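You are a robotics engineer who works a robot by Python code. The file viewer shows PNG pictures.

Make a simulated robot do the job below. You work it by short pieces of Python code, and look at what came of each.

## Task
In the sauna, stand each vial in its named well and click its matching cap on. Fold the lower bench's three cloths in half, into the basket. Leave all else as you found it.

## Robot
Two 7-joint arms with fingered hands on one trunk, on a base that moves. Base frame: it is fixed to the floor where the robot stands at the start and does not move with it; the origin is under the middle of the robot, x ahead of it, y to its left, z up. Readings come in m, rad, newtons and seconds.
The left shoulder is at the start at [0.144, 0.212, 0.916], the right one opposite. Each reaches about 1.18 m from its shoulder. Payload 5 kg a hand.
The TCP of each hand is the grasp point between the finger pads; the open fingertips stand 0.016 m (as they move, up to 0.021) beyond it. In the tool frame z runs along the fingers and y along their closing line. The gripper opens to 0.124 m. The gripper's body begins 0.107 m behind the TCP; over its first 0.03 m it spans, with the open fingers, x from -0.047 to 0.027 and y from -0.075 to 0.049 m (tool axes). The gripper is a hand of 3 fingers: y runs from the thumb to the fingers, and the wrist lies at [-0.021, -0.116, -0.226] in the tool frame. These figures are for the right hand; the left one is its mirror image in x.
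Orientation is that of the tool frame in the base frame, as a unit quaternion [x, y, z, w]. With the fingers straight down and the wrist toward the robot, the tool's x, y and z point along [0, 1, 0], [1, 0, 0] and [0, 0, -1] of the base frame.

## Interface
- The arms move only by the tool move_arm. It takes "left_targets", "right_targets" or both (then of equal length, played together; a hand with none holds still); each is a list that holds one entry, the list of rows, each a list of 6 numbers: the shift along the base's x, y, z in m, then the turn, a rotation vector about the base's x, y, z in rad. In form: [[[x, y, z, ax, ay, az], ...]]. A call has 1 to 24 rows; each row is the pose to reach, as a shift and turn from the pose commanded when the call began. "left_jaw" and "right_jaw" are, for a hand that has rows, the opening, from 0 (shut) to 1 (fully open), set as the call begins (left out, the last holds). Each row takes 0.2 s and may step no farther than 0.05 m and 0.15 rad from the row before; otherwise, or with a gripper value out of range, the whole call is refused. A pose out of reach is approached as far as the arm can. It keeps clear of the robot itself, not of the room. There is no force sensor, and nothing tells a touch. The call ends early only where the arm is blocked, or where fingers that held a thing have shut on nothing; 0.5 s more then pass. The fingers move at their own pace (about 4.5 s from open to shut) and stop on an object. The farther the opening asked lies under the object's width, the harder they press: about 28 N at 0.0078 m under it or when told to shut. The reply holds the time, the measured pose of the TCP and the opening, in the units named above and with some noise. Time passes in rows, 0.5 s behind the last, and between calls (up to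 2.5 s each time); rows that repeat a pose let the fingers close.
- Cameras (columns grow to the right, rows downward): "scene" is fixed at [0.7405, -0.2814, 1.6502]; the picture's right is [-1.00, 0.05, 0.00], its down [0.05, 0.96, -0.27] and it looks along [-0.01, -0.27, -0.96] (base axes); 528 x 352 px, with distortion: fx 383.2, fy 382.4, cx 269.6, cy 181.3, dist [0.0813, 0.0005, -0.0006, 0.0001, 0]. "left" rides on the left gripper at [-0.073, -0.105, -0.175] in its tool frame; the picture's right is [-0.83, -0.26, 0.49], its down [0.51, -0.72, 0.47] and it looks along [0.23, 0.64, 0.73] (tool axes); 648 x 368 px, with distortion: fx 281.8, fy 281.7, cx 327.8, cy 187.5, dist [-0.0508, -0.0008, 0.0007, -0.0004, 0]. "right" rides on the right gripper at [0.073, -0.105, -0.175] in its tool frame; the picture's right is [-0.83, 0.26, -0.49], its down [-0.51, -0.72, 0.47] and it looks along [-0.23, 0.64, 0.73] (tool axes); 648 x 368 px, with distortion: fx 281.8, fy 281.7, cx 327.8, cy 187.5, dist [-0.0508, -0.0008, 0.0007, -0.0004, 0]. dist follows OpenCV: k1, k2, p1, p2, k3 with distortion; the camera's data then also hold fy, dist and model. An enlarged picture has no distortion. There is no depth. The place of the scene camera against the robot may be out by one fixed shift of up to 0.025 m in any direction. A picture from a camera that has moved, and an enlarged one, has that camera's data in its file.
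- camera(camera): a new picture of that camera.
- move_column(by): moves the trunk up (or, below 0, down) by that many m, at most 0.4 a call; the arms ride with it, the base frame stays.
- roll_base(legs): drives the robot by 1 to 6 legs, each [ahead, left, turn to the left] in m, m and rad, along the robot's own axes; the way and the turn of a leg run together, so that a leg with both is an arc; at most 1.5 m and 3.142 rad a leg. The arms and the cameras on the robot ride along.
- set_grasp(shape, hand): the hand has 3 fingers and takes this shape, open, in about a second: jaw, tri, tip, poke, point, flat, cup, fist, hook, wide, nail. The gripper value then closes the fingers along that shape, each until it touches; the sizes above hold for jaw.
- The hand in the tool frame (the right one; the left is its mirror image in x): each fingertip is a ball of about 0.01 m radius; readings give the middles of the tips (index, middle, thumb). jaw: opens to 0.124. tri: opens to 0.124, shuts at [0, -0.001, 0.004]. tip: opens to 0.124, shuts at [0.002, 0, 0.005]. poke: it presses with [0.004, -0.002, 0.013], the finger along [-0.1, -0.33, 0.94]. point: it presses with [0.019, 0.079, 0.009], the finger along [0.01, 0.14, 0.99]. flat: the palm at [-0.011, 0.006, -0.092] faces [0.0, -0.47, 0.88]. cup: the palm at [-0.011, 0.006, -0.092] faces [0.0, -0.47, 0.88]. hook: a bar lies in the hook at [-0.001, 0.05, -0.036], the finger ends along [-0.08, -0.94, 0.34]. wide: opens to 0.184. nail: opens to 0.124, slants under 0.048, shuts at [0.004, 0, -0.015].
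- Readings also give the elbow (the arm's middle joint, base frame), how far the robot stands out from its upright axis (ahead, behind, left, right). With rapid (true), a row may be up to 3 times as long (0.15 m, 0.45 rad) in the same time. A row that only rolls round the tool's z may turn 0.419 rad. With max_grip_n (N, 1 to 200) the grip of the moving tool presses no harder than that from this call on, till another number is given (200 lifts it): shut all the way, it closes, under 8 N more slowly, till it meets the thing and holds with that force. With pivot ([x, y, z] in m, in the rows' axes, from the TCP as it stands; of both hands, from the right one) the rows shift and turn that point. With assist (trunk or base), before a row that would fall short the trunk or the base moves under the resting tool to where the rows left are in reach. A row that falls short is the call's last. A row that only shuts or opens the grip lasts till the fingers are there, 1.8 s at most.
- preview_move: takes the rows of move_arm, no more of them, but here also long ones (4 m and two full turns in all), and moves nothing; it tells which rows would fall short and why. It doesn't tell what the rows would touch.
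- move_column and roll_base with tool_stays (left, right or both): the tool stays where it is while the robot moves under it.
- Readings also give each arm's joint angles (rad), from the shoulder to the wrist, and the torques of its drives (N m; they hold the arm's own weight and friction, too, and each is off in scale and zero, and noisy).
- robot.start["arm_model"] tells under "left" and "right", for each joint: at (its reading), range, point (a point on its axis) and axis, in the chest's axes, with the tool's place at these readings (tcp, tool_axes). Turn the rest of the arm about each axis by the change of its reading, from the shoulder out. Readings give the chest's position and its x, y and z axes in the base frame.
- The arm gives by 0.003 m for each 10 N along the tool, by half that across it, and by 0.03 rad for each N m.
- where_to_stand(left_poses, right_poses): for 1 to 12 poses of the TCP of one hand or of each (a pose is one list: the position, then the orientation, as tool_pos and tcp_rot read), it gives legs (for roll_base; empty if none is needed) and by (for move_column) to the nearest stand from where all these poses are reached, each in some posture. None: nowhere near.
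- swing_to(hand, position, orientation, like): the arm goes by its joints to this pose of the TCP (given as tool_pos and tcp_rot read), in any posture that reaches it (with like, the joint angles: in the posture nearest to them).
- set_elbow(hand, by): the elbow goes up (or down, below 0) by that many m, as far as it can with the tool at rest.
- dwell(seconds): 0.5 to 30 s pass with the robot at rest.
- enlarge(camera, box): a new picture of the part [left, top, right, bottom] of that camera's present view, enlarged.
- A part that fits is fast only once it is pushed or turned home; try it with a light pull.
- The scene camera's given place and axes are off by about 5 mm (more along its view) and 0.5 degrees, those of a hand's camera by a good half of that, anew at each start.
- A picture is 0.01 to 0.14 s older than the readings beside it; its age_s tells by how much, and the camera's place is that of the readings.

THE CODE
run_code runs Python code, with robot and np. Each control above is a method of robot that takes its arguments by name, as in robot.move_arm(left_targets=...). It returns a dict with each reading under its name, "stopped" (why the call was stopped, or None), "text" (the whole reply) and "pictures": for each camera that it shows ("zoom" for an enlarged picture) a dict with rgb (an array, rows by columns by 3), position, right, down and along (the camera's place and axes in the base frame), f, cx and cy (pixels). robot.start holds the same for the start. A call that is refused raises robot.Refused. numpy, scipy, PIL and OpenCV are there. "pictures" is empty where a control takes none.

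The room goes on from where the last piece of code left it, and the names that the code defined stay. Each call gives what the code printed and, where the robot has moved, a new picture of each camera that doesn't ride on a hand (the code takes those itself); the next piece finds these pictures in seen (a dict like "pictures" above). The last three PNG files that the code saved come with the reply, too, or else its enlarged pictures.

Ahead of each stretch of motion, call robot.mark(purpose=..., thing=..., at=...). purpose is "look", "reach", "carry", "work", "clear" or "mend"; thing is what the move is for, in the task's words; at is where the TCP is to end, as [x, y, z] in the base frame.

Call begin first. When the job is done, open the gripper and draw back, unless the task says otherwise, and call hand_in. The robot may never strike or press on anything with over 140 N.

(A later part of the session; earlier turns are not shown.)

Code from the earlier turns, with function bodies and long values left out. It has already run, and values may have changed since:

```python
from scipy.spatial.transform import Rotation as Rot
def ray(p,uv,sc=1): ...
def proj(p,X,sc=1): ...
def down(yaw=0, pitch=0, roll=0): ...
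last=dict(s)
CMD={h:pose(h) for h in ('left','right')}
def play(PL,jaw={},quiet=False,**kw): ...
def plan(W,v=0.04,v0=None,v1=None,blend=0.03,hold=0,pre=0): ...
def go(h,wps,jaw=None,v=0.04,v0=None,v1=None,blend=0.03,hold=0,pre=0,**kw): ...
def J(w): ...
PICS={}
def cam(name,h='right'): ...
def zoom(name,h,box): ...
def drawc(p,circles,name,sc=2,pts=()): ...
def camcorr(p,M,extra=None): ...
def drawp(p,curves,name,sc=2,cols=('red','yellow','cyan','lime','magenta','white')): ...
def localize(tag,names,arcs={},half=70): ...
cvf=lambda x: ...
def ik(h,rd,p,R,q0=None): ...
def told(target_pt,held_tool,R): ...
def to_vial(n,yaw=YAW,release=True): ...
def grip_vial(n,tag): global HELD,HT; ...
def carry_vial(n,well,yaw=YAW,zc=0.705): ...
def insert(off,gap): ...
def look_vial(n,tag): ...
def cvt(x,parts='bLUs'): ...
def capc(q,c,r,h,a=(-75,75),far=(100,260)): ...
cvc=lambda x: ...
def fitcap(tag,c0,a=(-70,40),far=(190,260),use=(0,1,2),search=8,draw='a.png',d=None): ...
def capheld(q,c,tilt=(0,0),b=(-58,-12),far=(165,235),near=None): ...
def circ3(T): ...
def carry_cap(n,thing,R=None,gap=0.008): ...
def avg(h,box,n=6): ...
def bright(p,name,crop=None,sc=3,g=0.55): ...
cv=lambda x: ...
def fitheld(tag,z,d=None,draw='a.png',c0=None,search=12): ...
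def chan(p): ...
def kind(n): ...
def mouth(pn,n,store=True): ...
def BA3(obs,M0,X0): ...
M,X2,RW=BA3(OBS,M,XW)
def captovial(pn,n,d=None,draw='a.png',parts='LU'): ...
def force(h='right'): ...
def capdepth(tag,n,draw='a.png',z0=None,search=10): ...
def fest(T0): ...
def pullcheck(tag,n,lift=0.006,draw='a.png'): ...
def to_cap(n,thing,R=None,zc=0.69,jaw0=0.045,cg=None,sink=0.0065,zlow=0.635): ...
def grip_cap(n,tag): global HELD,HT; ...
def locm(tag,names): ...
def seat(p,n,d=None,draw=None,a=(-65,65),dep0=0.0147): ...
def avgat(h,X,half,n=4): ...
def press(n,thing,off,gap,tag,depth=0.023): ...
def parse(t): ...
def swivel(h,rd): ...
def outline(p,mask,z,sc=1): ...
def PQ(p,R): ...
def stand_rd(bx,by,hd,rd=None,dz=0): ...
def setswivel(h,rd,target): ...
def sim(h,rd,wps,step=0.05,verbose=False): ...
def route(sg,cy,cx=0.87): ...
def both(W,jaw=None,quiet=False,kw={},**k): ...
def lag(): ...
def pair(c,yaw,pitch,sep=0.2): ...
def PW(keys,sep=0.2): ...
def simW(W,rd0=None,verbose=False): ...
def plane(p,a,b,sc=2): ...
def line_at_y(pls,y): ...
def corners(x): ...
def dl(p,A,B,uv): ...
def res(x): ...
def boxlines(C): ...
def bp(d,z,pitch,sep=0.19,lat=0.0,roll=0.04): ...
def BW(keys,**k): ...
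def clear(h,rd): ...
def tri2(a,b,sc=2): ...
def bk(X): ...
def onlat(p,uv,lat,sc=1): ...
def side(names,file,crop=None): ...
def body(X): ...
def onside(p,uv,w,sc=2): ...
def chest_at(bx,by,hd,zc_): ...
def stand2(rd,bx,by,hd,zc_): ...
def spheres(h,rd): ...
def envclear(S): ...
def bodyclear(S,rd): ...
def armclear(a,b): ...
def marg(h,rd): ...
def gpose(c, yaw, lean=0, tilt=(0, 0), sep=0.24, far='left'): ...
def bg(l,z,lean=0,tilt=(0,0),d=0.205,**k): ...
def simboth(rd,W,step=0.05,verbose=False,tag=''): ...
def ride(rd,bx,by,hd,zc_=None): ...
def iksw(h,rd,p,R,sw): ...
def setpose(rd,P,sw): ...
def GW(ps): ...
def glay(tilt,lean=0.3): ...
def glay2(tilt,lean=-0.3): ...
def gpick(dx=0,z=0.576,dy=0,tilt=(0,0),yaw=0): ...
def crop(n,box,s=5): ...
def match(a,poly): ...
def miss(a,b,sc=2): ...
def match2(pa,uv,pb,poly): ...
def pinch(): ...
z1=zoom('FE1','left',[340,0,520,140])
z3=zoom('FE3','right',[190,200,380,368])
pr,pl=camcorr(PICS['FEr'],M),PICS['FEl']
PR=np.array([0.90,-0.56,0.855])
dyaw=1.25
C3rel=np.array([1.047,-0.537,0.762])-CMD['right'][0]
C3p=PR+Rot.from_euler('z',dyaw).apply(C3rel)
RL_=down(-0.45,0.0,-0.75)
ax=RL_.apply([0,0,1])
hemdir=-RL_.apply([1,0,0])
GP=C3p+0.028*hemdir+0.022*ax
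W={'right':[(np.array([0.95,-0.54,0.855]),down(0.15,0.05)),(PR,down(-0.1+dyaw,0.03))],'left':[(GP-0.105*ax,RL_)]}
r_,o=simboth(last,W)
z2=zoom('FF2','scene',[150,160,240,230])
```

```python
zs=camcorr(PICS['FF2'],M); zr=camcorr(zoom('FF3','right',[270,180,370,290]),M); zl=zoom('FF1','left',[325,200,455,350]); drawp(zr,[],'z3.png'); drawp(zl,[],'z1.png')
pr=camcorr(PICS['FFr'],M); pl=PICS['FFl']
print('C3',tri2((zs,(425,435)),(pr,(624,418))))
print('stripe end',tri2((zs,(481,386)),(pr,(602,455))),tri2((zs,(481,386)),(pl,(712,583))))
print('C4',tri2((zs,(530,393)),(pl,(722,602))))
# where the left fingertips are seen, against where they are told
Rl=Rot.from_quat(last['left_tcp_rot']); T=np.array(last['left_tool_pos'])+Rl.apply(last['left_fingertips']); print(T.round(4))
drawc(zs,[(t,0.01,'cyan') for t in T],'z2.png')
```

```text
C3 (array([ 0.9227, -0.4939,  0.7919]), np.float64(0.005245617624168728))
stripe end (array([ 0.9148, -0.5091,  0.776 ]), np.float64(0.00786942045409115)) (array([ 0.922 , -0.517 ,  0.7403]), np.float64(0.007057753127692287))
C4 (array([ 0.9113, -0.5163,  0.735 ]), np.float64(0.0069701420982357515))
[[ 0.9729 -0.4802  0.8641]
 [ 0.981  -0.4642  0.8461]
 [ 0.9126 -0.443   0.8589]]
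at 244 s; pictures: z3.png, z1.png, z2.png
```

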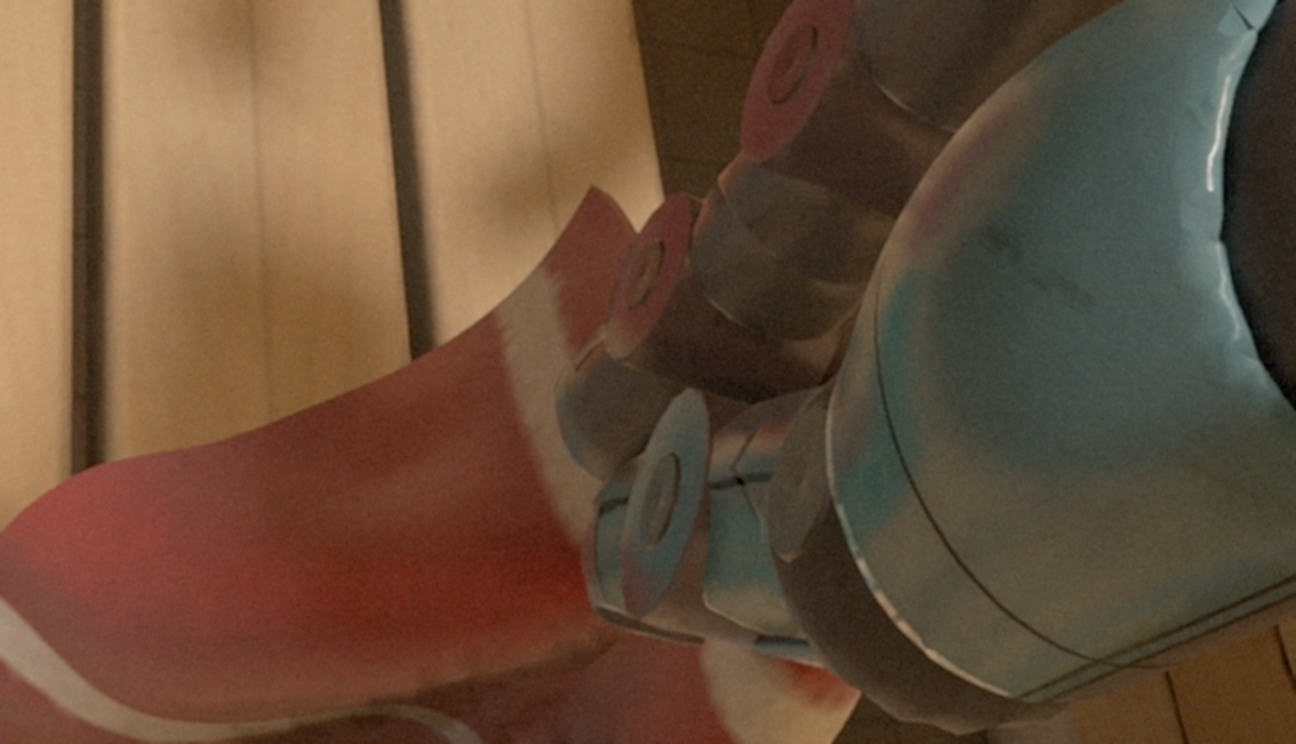

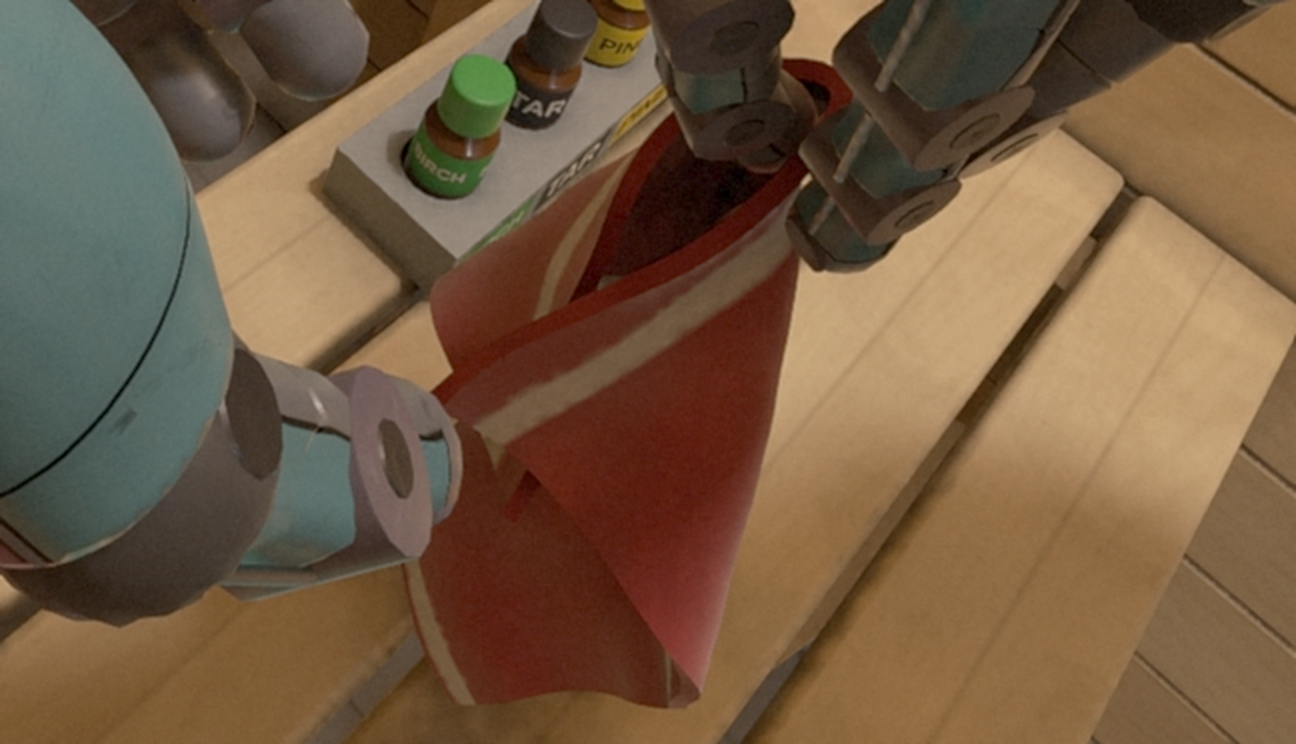

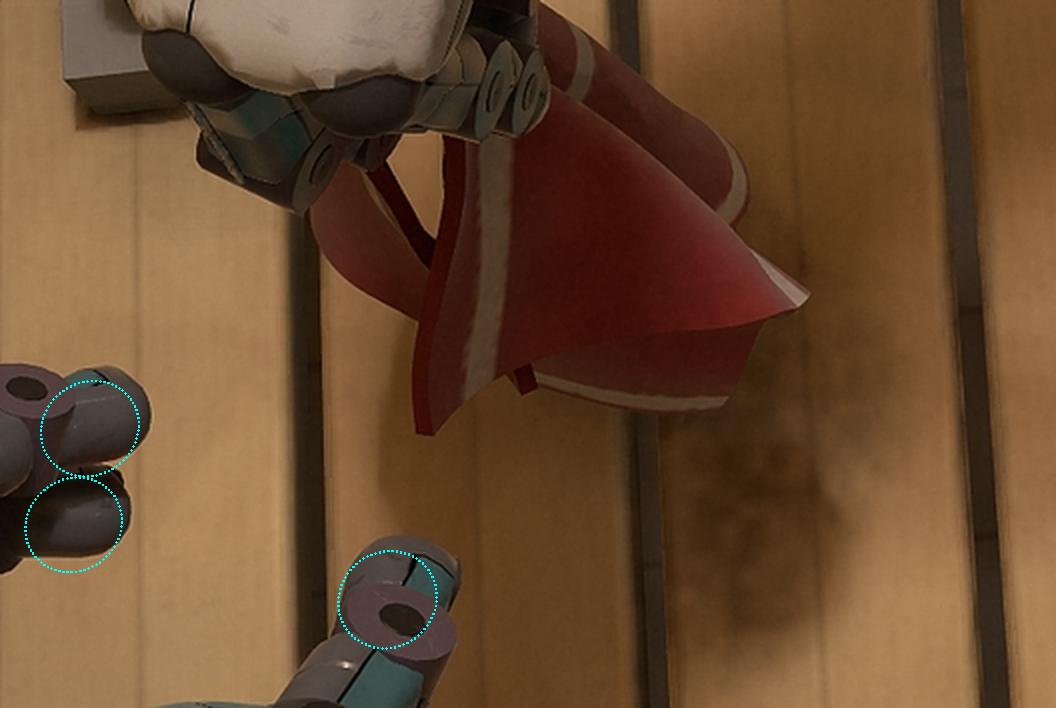

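```python
zr0=PICS['FF3']
print('stripe end L/R told',tri2((zr0,(518,292)),(zl,(490,437))))
zl2=dict(zl); dd=miss((zs,(481,386)),(zl,(490,437))); dd2=miss((zs,(529,392)),(zl,(512,519))); print(dd,dd2); zl2['position']=np.array(zl['position'])+(dd+dd2)/2
print('stripe end S/L',tri2((zs,(481,386)),(zl2,(490,437))),'C4',tri2((zs,(529,392)),(zl2,(512,519))),'C2',tri2((zs,(726,405)),(zl2,(470,703))))
for uv in [(423,430),(422,350),(435,290),(452,200),(456,145)]: print('C3 hem',match2(zs,uv,zl2,[(400,425),(440,392),(500,345),(600,298),(700,245),(790,175)]))
for uv in [(382,175),(405,215),(428,255)]: print('C4 hem',match2(zs,uv,zl2,[(680,120),(630,185),(605,245),(578,295),(545,400)]))
for uv in [(315,215),(350,278),(410,315)]: print('C4 flap edge',match2(zs,uv,zl2,[(640,150),(520,225),(432,295),(450,370)]))
```

```text
stripe end L/R told (array([ 0.9186, -0.5027,  0.7736]), np.float64(0.0019226336807364125))
[-0.0064  0.0012 -0.0016] [ 0.0002 -0.0001  0.0001]
stripe end S/L (array([ 0.9177, -0.5136,  0.7524]), np.float64(0.0034537094181812584)) C4 (array([ 0.9065, -0.5149,  0.7347]), np.float64(0.0034148602591349206)) C2 (array([ 0.8874, -0.5548,  0.5491]), np.float64(0.00048029050006309393))
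C3 hem (array([ 0.897, -0.467,  0.906]), np.float64(0.0026), array([700., 245.]))
C3 hem (array([ 0.902, -0.489,  0.881]), np.float64(0.0006), array([700., 245.]))
C3 hem (array([ 0.905, -0.508,  0.859]), np.float64(0.0017), array([700., 245.]))
C3 hem (array([ 0.91 , -0.538,  0.824]), np.float64(0.0029), array([700., 245.]))
C3 hem (array([ 0.913, -0.557,  0.802]), np.float64(0.0023), array([700., 245.]))
C4 hem (array([ 0.932, -0.556,  0.786]), np.float64(0.0001), array([611., 231.]))
C4 hem (array([ 0.929, -0.549,  0.775]), np.float64(0.0001), array([587., 278.]))
C4 hem (array([ 0.925, -0.541,  0.77 ]), np.float64(0.0001), array([570., 320.]))
C4 flap edge (array([ 0.978, -0.584,  0.662]), np.float64(0.0008), array([432., 295.]))
C4 flap edge (array([ 0.96 , -0.555,  0.7  ]), np.float64(0.0), array([439., 323.]))
C4 flap edge (array([ 0.944, -0.543,  0.708]), np.float64(0.003), array([450., 370.]))
at 244 s; pictures: none, as the robot has not moved
```

```python
RL_=down(-0.25,0.0,-0.72); ax=RL_.apply([0,0,1]); GP=np.array([0.916,-0.5185,0.789])
W={'right':[CMD['right']]*2,'left':[(GP-0.055*ax,RL_),(GP,RL_)]}
r_,o=simboth(last,W)
r=go('left',W['left'],v=0.018,v0=0.008,v1=0.005,blend=0.02)
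zr=zoom('FG3','right',[250,160,390,300]); drawp(zr,[],'z3.png'); zl=zoom('FG1','left',[290,170,460,320]); drawp(zl,[],'z1.png'); z2=zoom('FG2','scene',[150,150,240,220]); drawp(z2,[],'z2.png')
```

```text
| R sw 39 d 0.55-0.55 mg 0.39(j6) wall 0.08 ub 0.15 lb 0.23 body 0.22 err 0.000 | L sw 86 d 0.50-0.52 mg 0.37(j4) wall 0.48 ub 0.10 lb 0.24 body 0.26 err 0.000 | arms 0.03
left pos [ 0.9162 -0.5182  0.7893] cmd [ 0.916  -0.5185  0.789 ] ypr [-0.253  0.    -0.718] w 0.0477 elbow [0.7461, 0.0981, 1.0039]
t 246.3 stopped None base [0.2729, -0.3866, -0.151] chest [0.3432, -0.3986, 1.1596]
at 246 s; pictures: scene, z3.png, z1.png, z2.png
```

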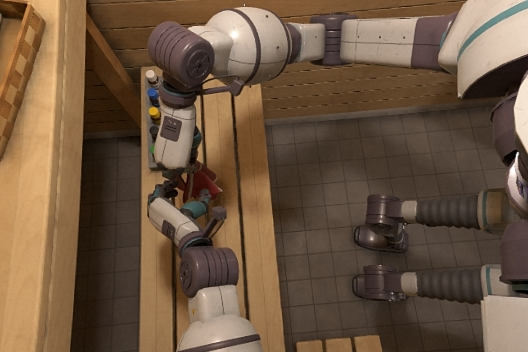

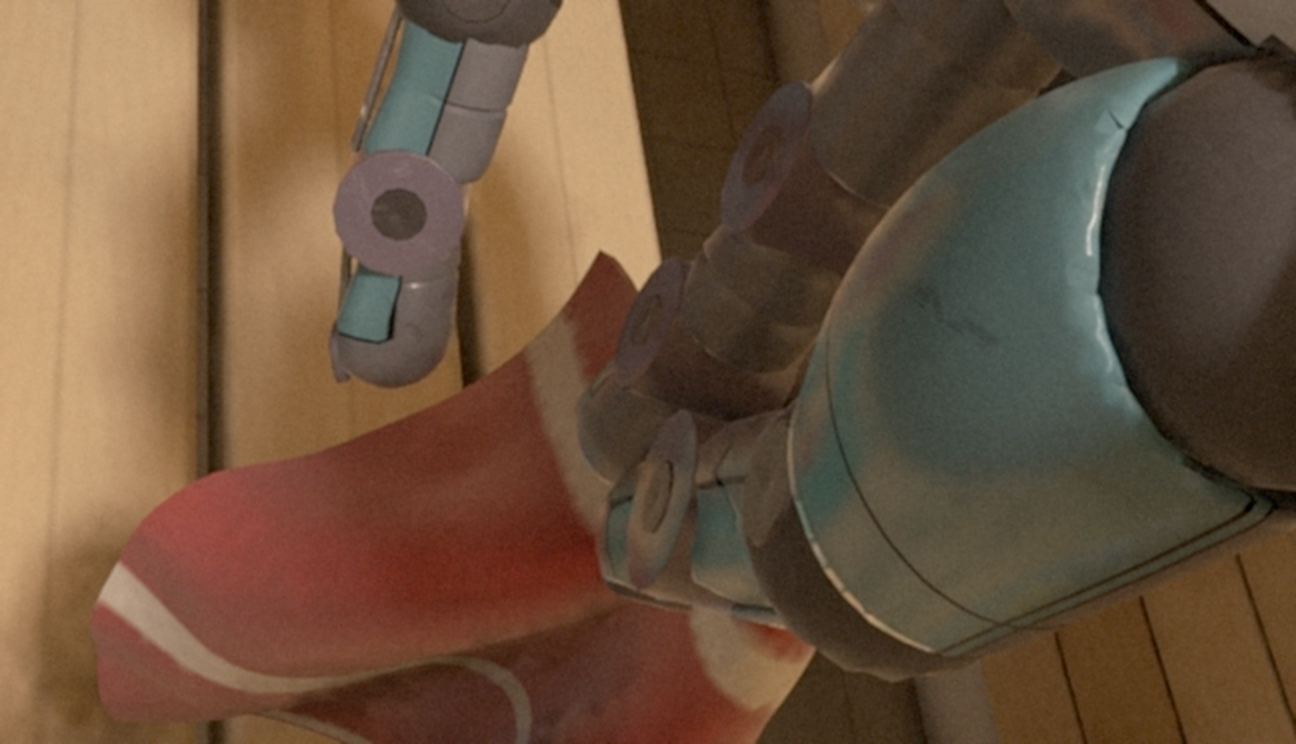

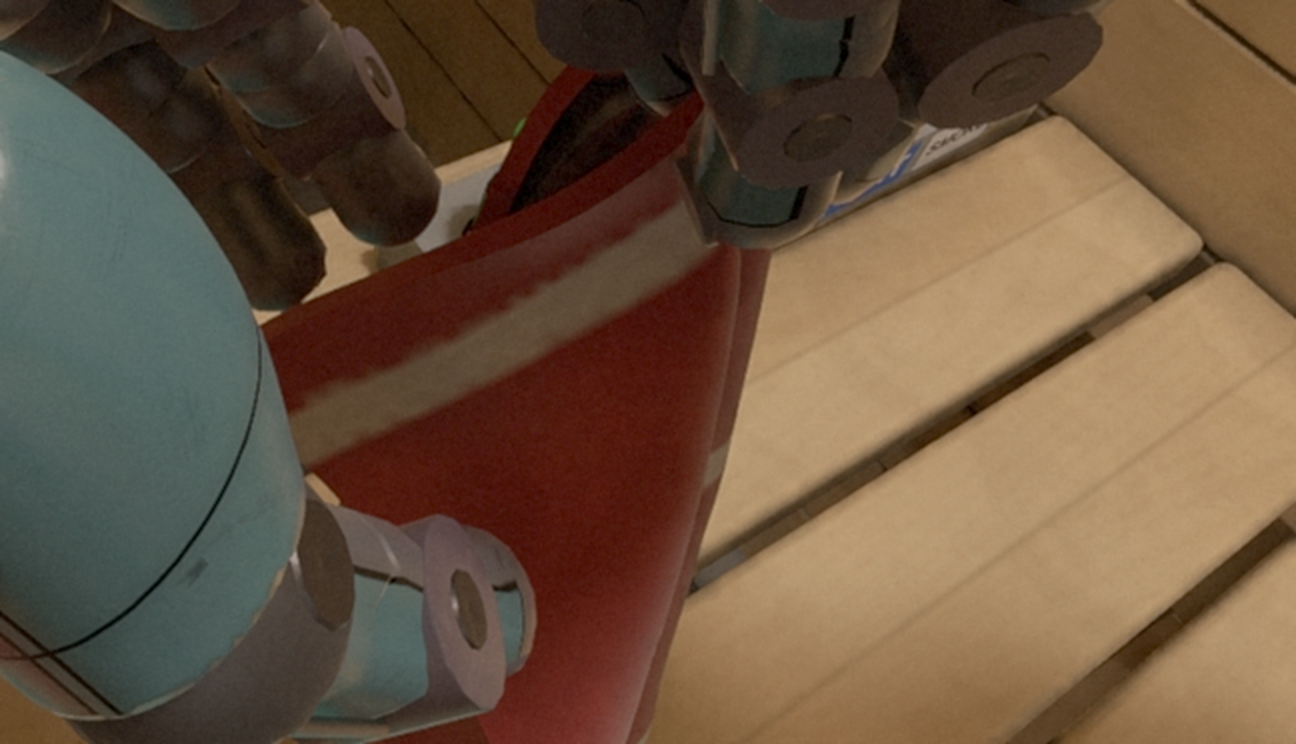

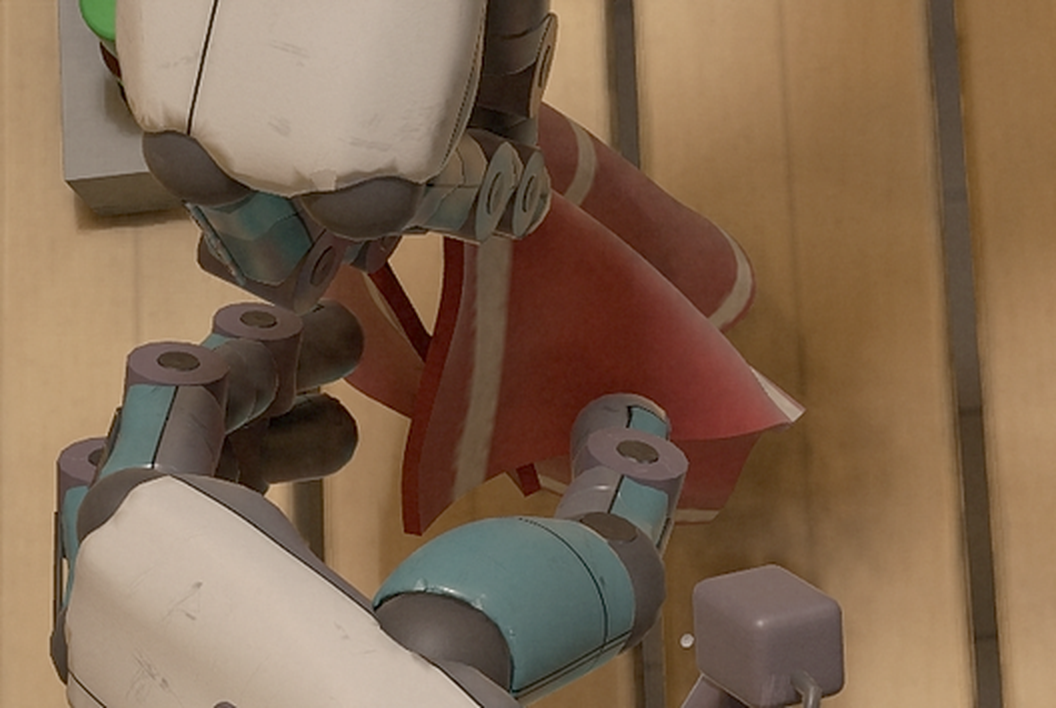

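```python
zl=PICS['FG1']; zr=PICS['FG3']; zs=camcorr(PICS['FG2'],M)
Rl=Rot.from_quat(last['left_tcp_rot']); tl=np.array(last['left_tool_pos'])
def inL(X): return Rl.inv().apply(np.array(X)-tl).round(4)
X,e=tri2((zr,(547,335)),(zl,(288,447))); print('stripe end',X,e,inL(X))
for uv in [(560,380),(575,440),(600,500)]:
    X,e,q=match2(zr,uv,zl,[(300,440),(450,360),(570,300),(700,230)]); print('stripe',X,e,q,inL(X))
for uv in [(475,440),(487,350),(493,270)]:
    X,e,q=match2(zs,uv,zl,[(300,440),(450,360),(570,300),(700,230)]); print('stripe S',X,e,q,inL(X))
print('C3',inL(tri2((zs,(414,533)),(camcorr(zr,M),(607,254)))[0]+[0,0.004,0]))
print(proj(zl,tl+Rl.apply([0,0,0.004]),2),proj(zr,tl+Rl.apply([0,0,0.004]),2),proj(zs,tl+Rl.apply([0,0,0.004])+[-0.002,-0.003,0],2))
```

```text
stripe end [ 0.9185 -0.5024  0.7736] 0.001434060237872237 [ 0.0223 -0.0017  0.0013]
stripe [ 0.921 -0.511  0.771] 0.0 [326. 426.] [0.0182 0.0029 0.0084]
stripe [ 0.92  -0.527  0.779] 0.0001 [424. 374.] [0.0011 0.0059 0.0127]
stripe [ 0.912 -0.547  0.801] 0.0001 [583. 293.] [-0.0295  0.0031  0.0102]
stripe S [ 0.907 -0.511  0.806] 0.0002 [403. 385.] [-0.0075 -0.0107 -0.0156]
stripe S [ 0.9   -0.526  0.823] 0.0002 [549. 310.] [-0.0309 -0.0137 -0.0177]
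stripe S [ 0.897 -0.541  0.835] 0.0 [673. 244.] [-0.0503 -0.0129 -0.0167]
C3 [ 0.0197  0.0003 -0.0221]
[[410.7942 383.1199]] [[571.1223 393.8857]] [[462.4519 406.2833]]
at 246 s; pictures: none, as the robot has not moved
```

```python
r=go('left',[CMD['left']],jaw=0,hold=8,max_grip_n=8)
pinch()
zr=zoom('FH3','right',[250,160,390,300]); drawp(zr,[],'z3.png'); zl=zoom('FH1','left',[290,170,460,320]); drawp(zl,[],'z1.png'); z2=zoom('FH2','scene',[150,150,240,220]); drawp(z2,[],'z2.png')
```

```text
left pos [ 0.9162 -0.518   0.7892] cmd [ 0.916  -0.5185  0.789 ] ypr [-0.253 -0.001 -0.72 ] w 0.0 elbow [0.7461, 0.0981, 1.0039]
t 250.4 stopped None base [0.2729, -0.3866, -0.151] chest [0.3432, -0.3987, 1.1596]
left i-t 0.0194 m-t 0.0214 ty -0.0100 w 0.0000 lag [0.0002 0.0005 0.0002]
right i-t 0.0165 m-t 0.0216 ty -0.0110 w 0.0000 lag [-0.0003  0.0009  0.0001]
at 250 s; pictures: scene, z3.png, z1.png, z2.png
```

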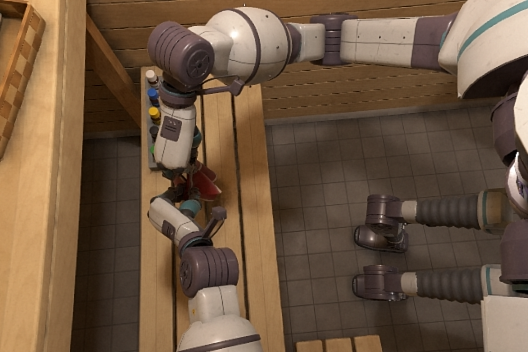

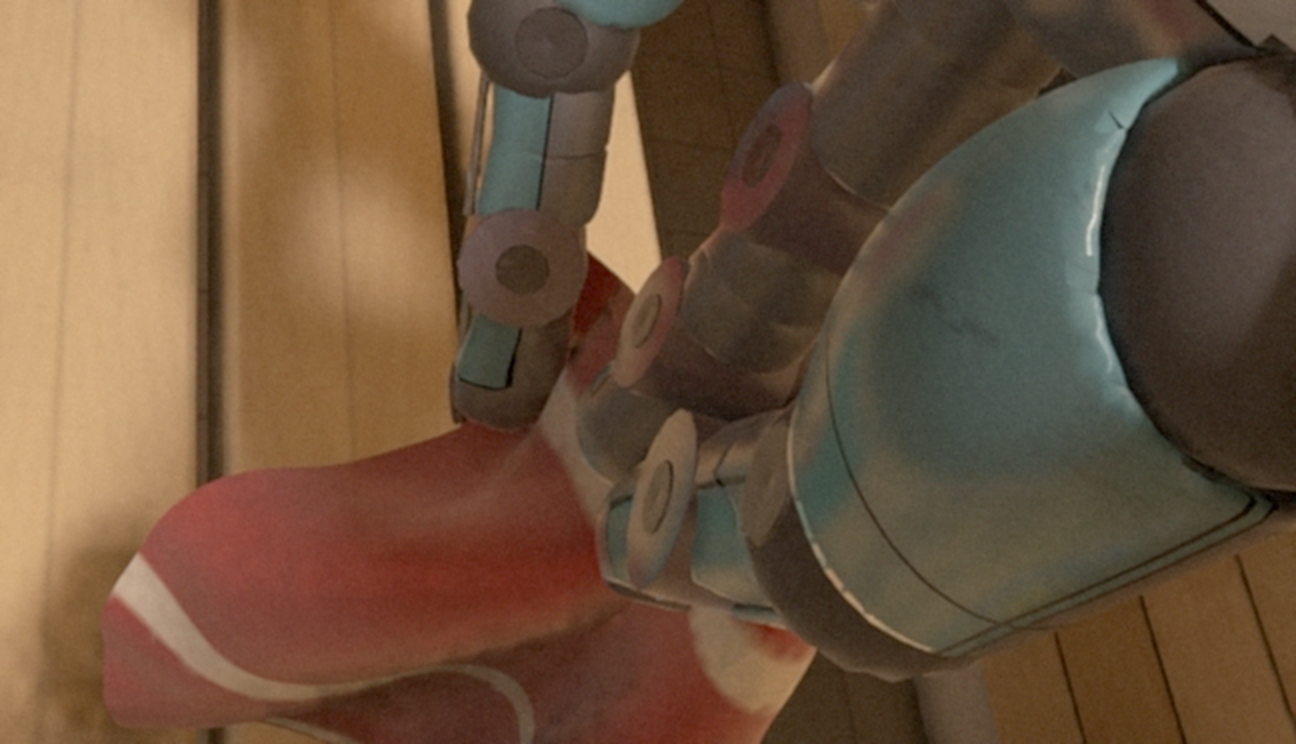

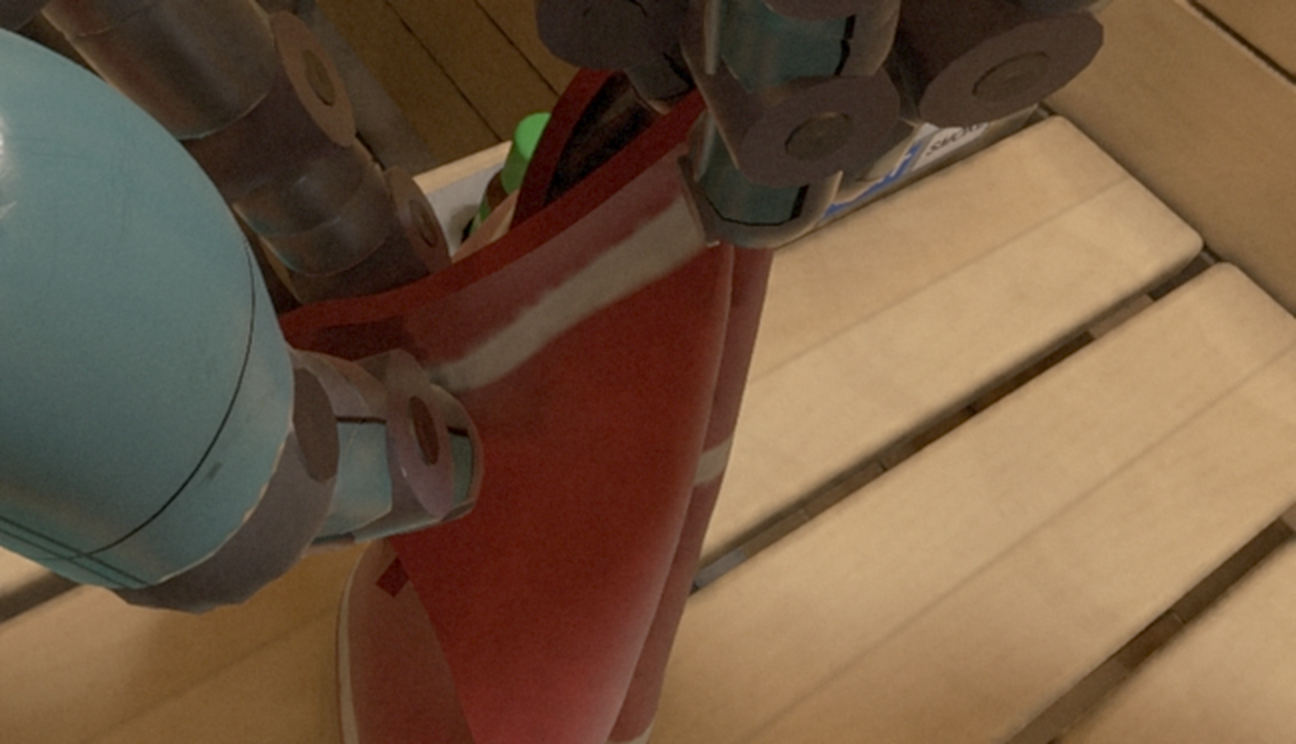

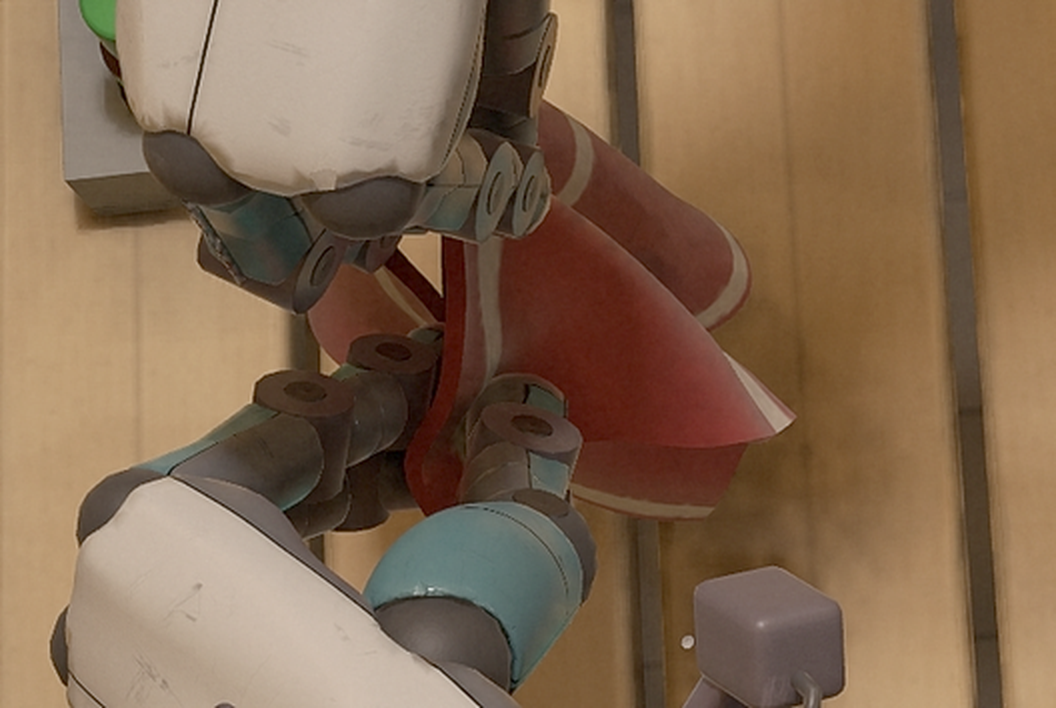

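```python
pr0,Rr0=CMD['right']; pl0,Rl0=CMD['left']
W={'right':[(pr0+[0,-0.012,0.03],Rr0),(np.array([0.905,-0.63,0.89]),down(0.8,0.02,0.2)),(np.array([0.91,-0.62,0.84]),down(0.35,0.0,0.55)),(np.array([0.92,-0.57,0.78]),down(0.15,0.0,0.8))],
   'left':[(pl0+[0,0.005,0.0],Rl0),(np.array([0.92,-0.47,0.82]),down(-0.2,0.0,-0.55)),(np.array([0.93,-0.40,0.87]),down(-0.1,0.03,-0.25)),(np.array([0.93,-0.36,0.895]),down(0,0.05,-0.05))]}
r_,o=simboth(last,W,verbose=True)
```

```text
[ 0.91 -0.54  0.84] R [38.4   0.55  0.35  6.    0.07  0.15  0.24  0.22  0.  ] L [86.1   0.5   0.36  4.    0.5   0.12  0.25  0.27  0.  ] 0.07
[ 0.91 -0.54  0.85] R [37.9   0.56  0.35  6.    0.07  0.15  0.24  0.23  0.  ] L [86.8   0.49  0.33  4.    0.52  0.12  0.27  0.27  0.  ] 0.09
[ 0.91 -0.54  0.86] R [37.6   0.56  0.35  6.    0.06  0.14  0.25  0.23  0.  ] L [87.4   0.48  0.3   4.    0.53  0.12  0.28  0.27  0.  ] 0.12
[ 0.91 -0.54  0.86] R [36.9   0.56  0.36  6.    0.06  0.14  0.25  0.23  0.  ] L [87.8   0.47  0.27  4.    0.55  0.11  0.3   0.27  0.  ] 0.15
[ 0.92 -0.53  0.86] R [35.8   0.57  0.4   6.    0.07  0.13  0.24  0.22  0.  ] L [88.1   0.46  0.25  4.    0.56  0.11  0.31  0.27  0.  ] 0.16
[ 0.92 -0.52  0.86] R [34.7   0.57  0.43  6.    0.07  0.13  0.24  0.22  0.  ] L [88.5   0.45  0.23  4.    0.57  0.11  0.32  0.28  0.  ] 0.17
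[ 0.92 -0.51  0.86] R [33.5   0.56  0.47  6.    0.08  0.13  0.23  0.22  0.  ] L [88.8   0.44  0.22  4.    0.57  0.11  0.34  0.27  0.  ] 0.19
[ 0.92 -0.5   0.86] R [31.9   0.57  0.52  6.    0.1   0.13  0.22  0.21  0.  ] L [89.    0.44  0.21  4.    0.57  0.11  0.35  0.26  0.  ] 0.2
[ 0.92 -0.48  0.85] R [29.2   0.57  0.54  4.    0.12  0.13  0.2   0.2   0.  ] L [89.4   0.44  0.2   4.    0.57  0.11  0.35  0.24  0.  ] 0.2
[ 0.92 -0.46  0.84] R [26.1   0.57  0.56  4.    0.15  0.13  0.19  0.19  0.  ] L [89.7   0.43  0.19  4.    0.57  0.11  0.36  0.23  0.  ] 0.21
 | R sw 26 d 0.55-0.57 mg 0.35(j6) wall 0.06 ub 0.13 lb 0.19 body 0.19 err 0.000 | L sw 90 d 0.43-0.50 mg 0.19(j4) wall 0.50 ub 0.11 lb 0.25 body 0.23 err 0.000 | arms 0.07
at 250 s; pictures: none, as the robot has not moved
```

```python
robot.mark(purpose='mend',thing='red cloth',at=[0.92,-0.57,0.78])
PLn=plan(W,0.028,0.008,0.008,0.03,0,3)
r=play(PLn,{'right':J(0.055)})
pinch()
for h in ('right','left'):
    p=cam('FI'+h[0],h); drawp(p,[],'FI_%s.png'%h)
z2=zoom('FI2','scene',[140,180,260,280]); drawp(z2,[],'z2.png')
```

```text
right pos [ 0.9198 -0.57    0.7804] cmd [ 0.92 -0.57  0.78] ypr [0.149 0.    0.8  ] w 0.0543 elbow [0.4369, -0.807, 0.725]
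left pos [ 0.9299 -0.3596  0.8951] cmd [ 0.93  -0.36   0.895] ypr [ 0.003 -0.047 -0.05 ] w 0.0 elbow [0.7619, 0.1129, 1.126]
t 256.1 stopped None base [0.2729, -0.3866, -0.151] chest [0.3432, -0.3985, 1.1592]
left i-t 0.0194 m-t 0.0214 ty -0.0100 w 0.0000 lag [-0.0001  0.0004  0.0001]
right i-t 0.0768 m-t 0.0772 ty -0.0390 w 0.0543 lag [-0.0002  0.      0.0004]
at 258 s; pictures: scene, FI_right.png, FI_left.png, z2.png
```

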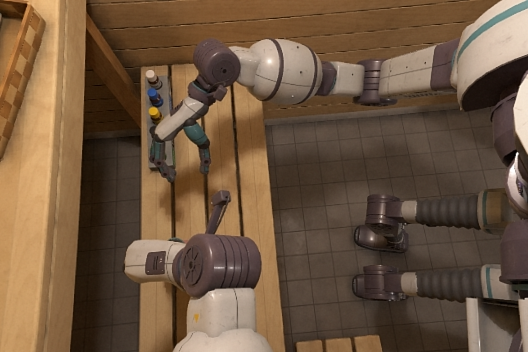

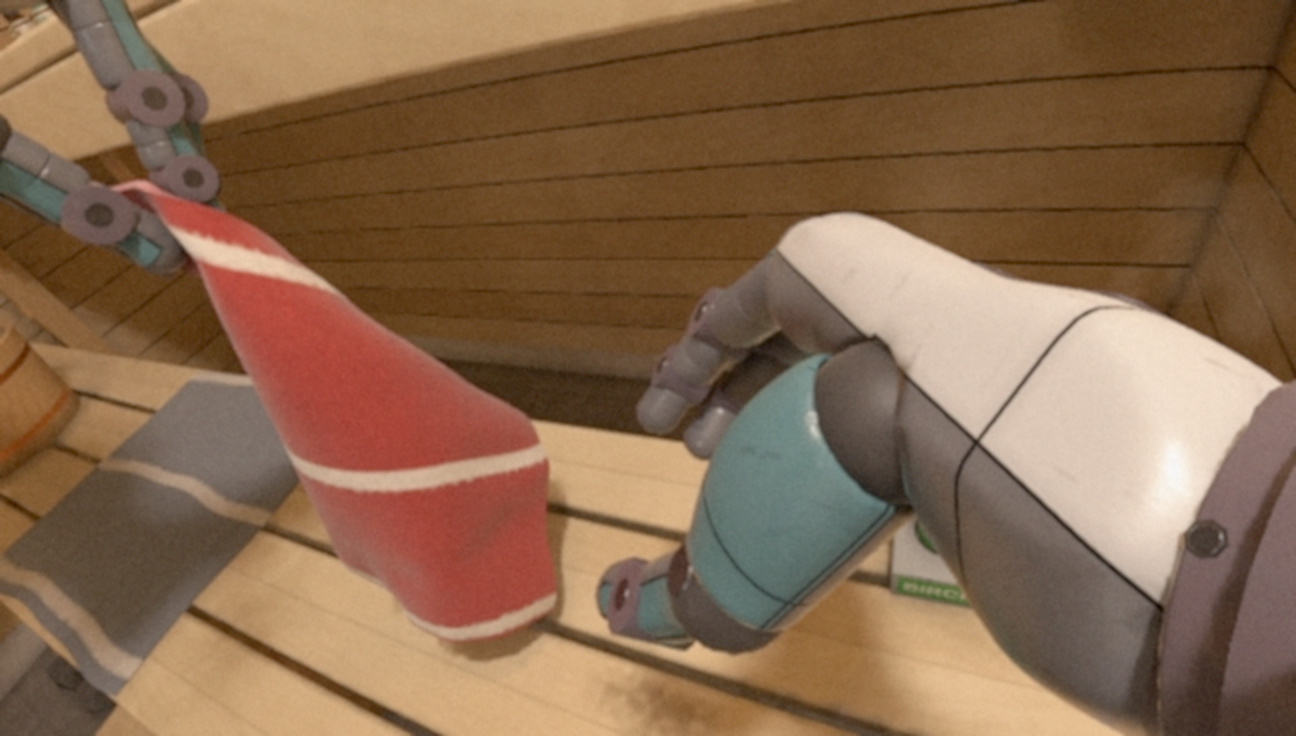

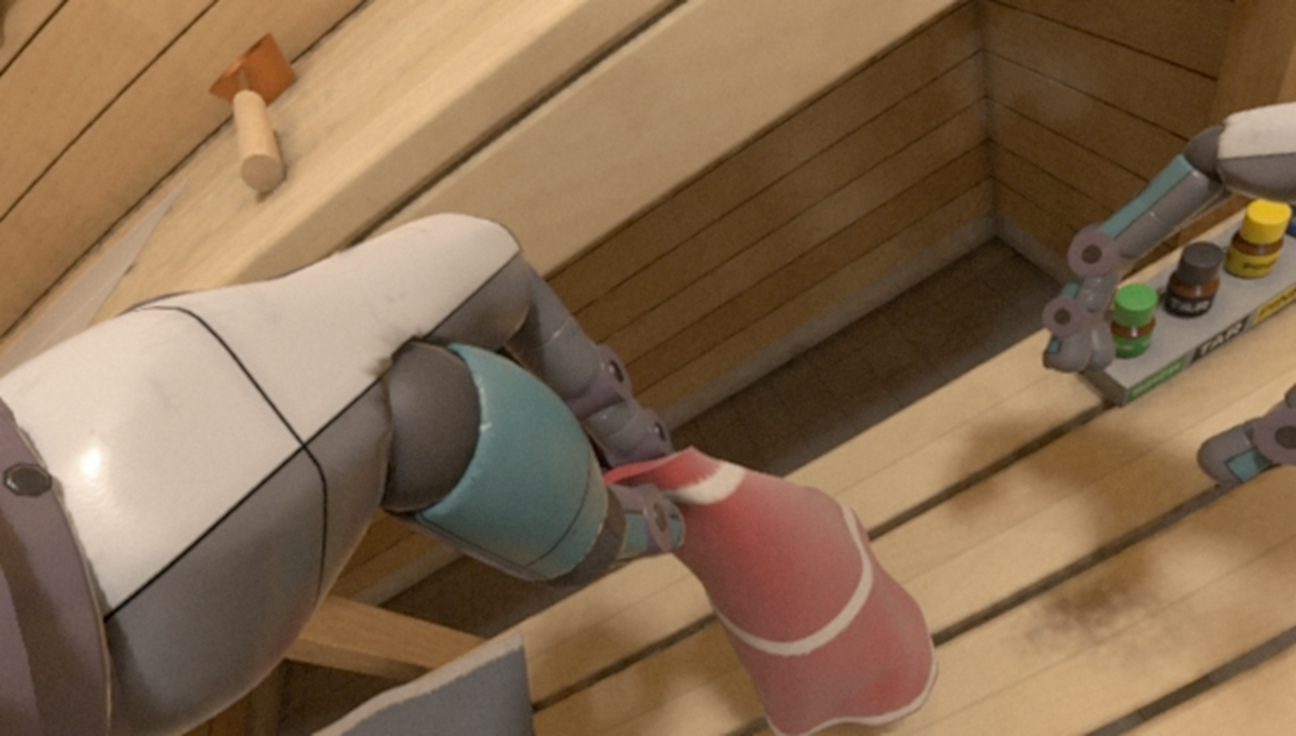

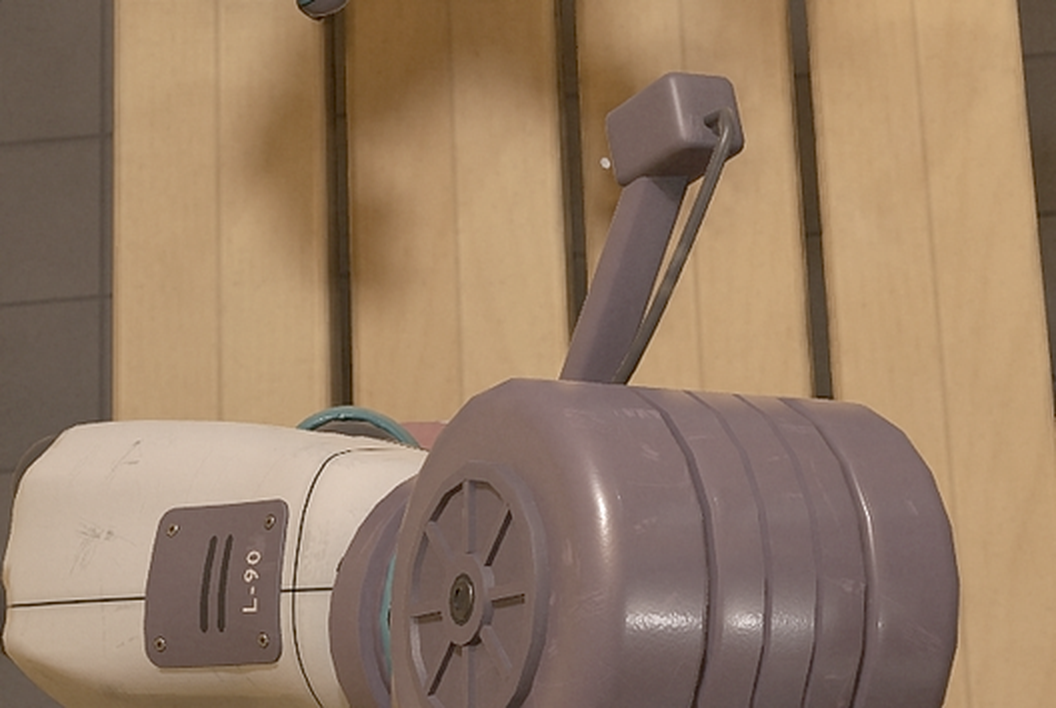

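```python
W={'right':[CMD['right']],'left':[(np.array([0.92,-0.36,0.90]),down(-1.6,0.0,0.0))]}
r_,o=simboth(last,W); print(np.round(r_['left_joint angles'],2))
robot.mark(purpose='mend',thing='red cloth',at=[0.92,-0.36,0.90])
r=go('left',W['left'],v=0.04,v0=0.012,v1=0.006)
pinch()
for h in ('right','left'):
    p=cam('FJ'+h[0],h); drawp(p,[],'FJ_%s.png'%h)
z2=zoom('FJ2','scene',[130,200,250,300]); drawp(z2,[],'z2.png')
```

```text
| R sw 26 d 0.57-0.57 mg 0.55(j4) wall 0.15 ub 0.13 lb 0.19 body 0.19 err 0.000 | L sw 91 d 0.43-0.56 mg 0.19(j4) wall 0.58 ub 0.11 lb 0.36 body 0.24 err 0.000 | arms 0.20
[ 2.13  1.01 -1.6   2.01  1.86 -0.96 -0.55]
left pos [ 0.92   -0.36    0.8995] cmd [ 0.92 -0.36  0.9 ] ypr [-1.603  0.     0.   ] w 0.0 elbow [0.7339, 0.1448, 1.136]
t 261.5 stopped None base [0.2729, -0.3866, -0.151] chest [0.3435, -0.3989, 1.1591]
left i-t 0.0194 m-t 0.0215 ty -0.0100 w 0.0000 lag [ 0.      0.     -0.0005]
right i-t 0.0768 m-t 0.0772 ty -0.0390 w 0.0543 lag [-0.0003 -0.0002  0.0004]
at 263 s; pictures: scene, FJ_right.png, FJ_left.png, z2.png
```

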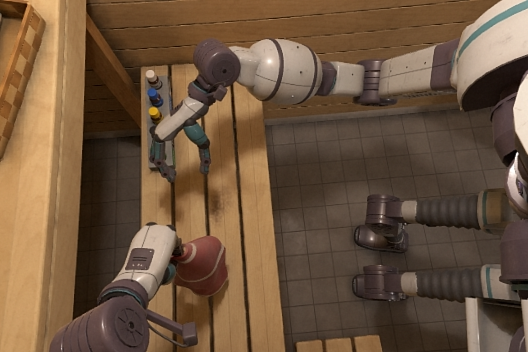

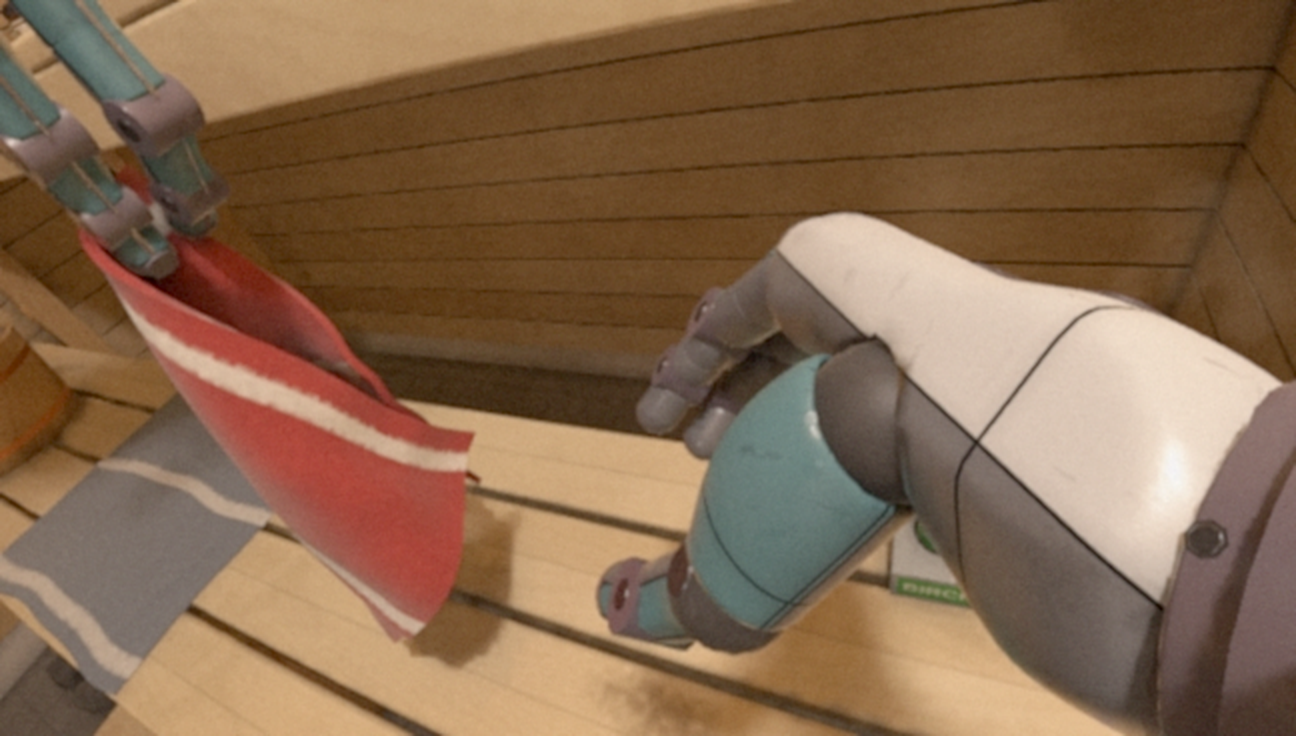

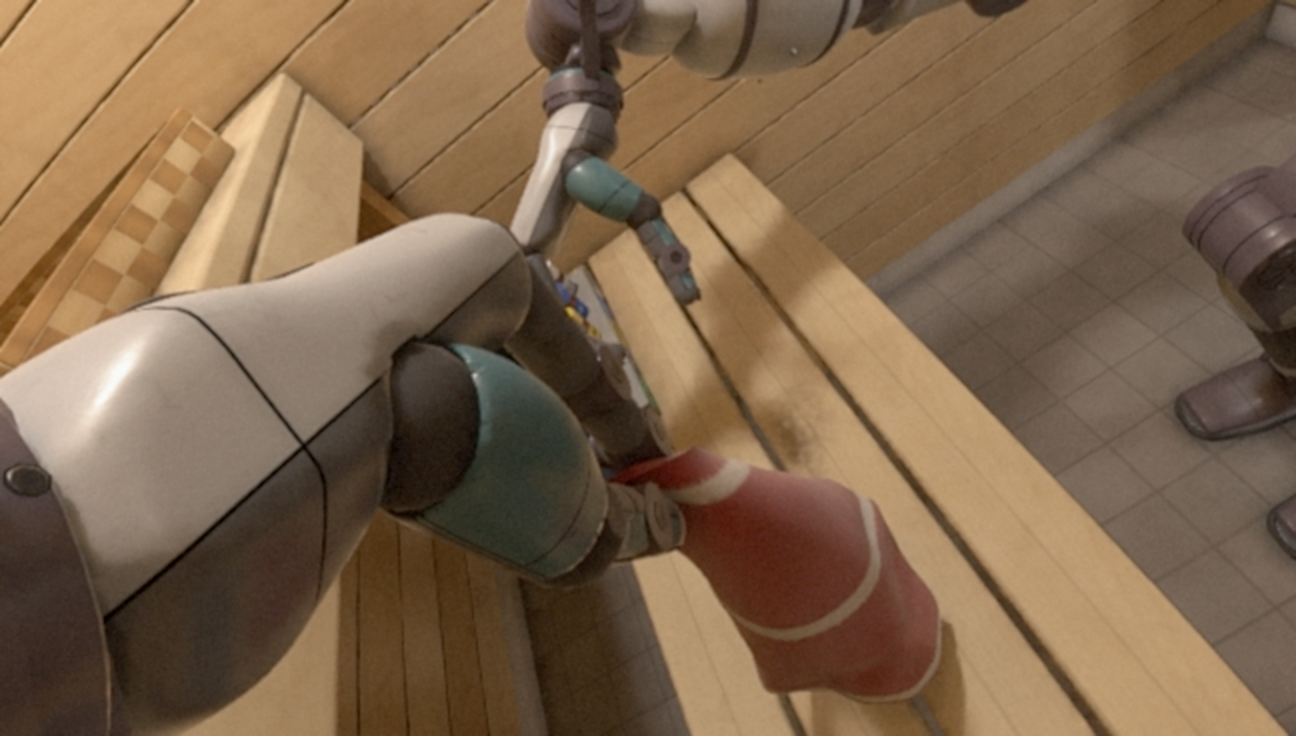

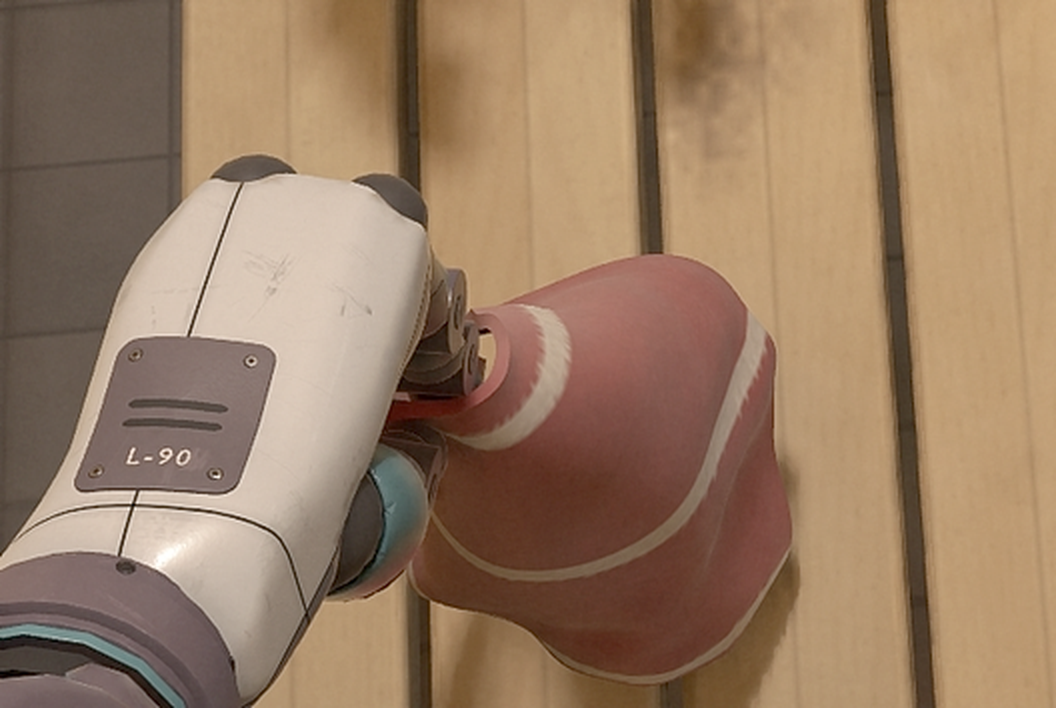

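```python
pj=PICS['FJr']; P0=np.array(last['left_tool_pos'])
zj=zoom('FJ3','right',[120,150,280,330]); drawp(zj,[],'z3.png')
o,v=ray(pj,(473,433),2)
for t in np.arange(0.28,0.50,0.02):
    X=o+t*v; print(round(t,2),X.round(3),'dist from pinch %.3f'%np.linalg.norm(X-P0))
# middle stripe on the right flank: in scene and right pictures
zs=camcorr(PICS['FJ2'],M)
for uv in [(755,320),(735,400)]: print(match2(zs,uv,camcorr(pj,M),[(300,545),(360,585),(418,628)]))
```

```text
0.28 [ 0.927 -0.466  0.779] dist from pinch 0.160
0.3 [ 0.934 -0.452  0.766] dist from pinch 0.162
0.32 [ 0.941 -0.438  0.754] dist from pinch 0.167
0.34 [ 0.948 -0.424  0.741] dist from pinch 0.173
0.36 [ 0.956 -0.41   0.728] dist from pinch 0.182
0.38 [ 0.963 -0.397  0.716] dist from pinch 0.192
0.4 [ 0.97  -0.383  0.703] dist from pinch 0.204
0.42 [ 0.977 -0.369  0.691] dist from pinch 0.217
0.44 [ 0.984 -0.355  0.678] dist from pinch 0.231
0.46 [ 0.991 -0.341  0.666] dist from pinch 0.245
0.48 [ 0.999 -0.327  0.653] dist from pinch 0.261
(array([ 0.855, -0.41 ,  0.667]), np.float64(0.0056), array([418., 628.]))
(array([ 0.861, -0.383,  0.654]), np.float64(0.0001), array([404., 618.]))
at 263 s; pictures: z3.png
```

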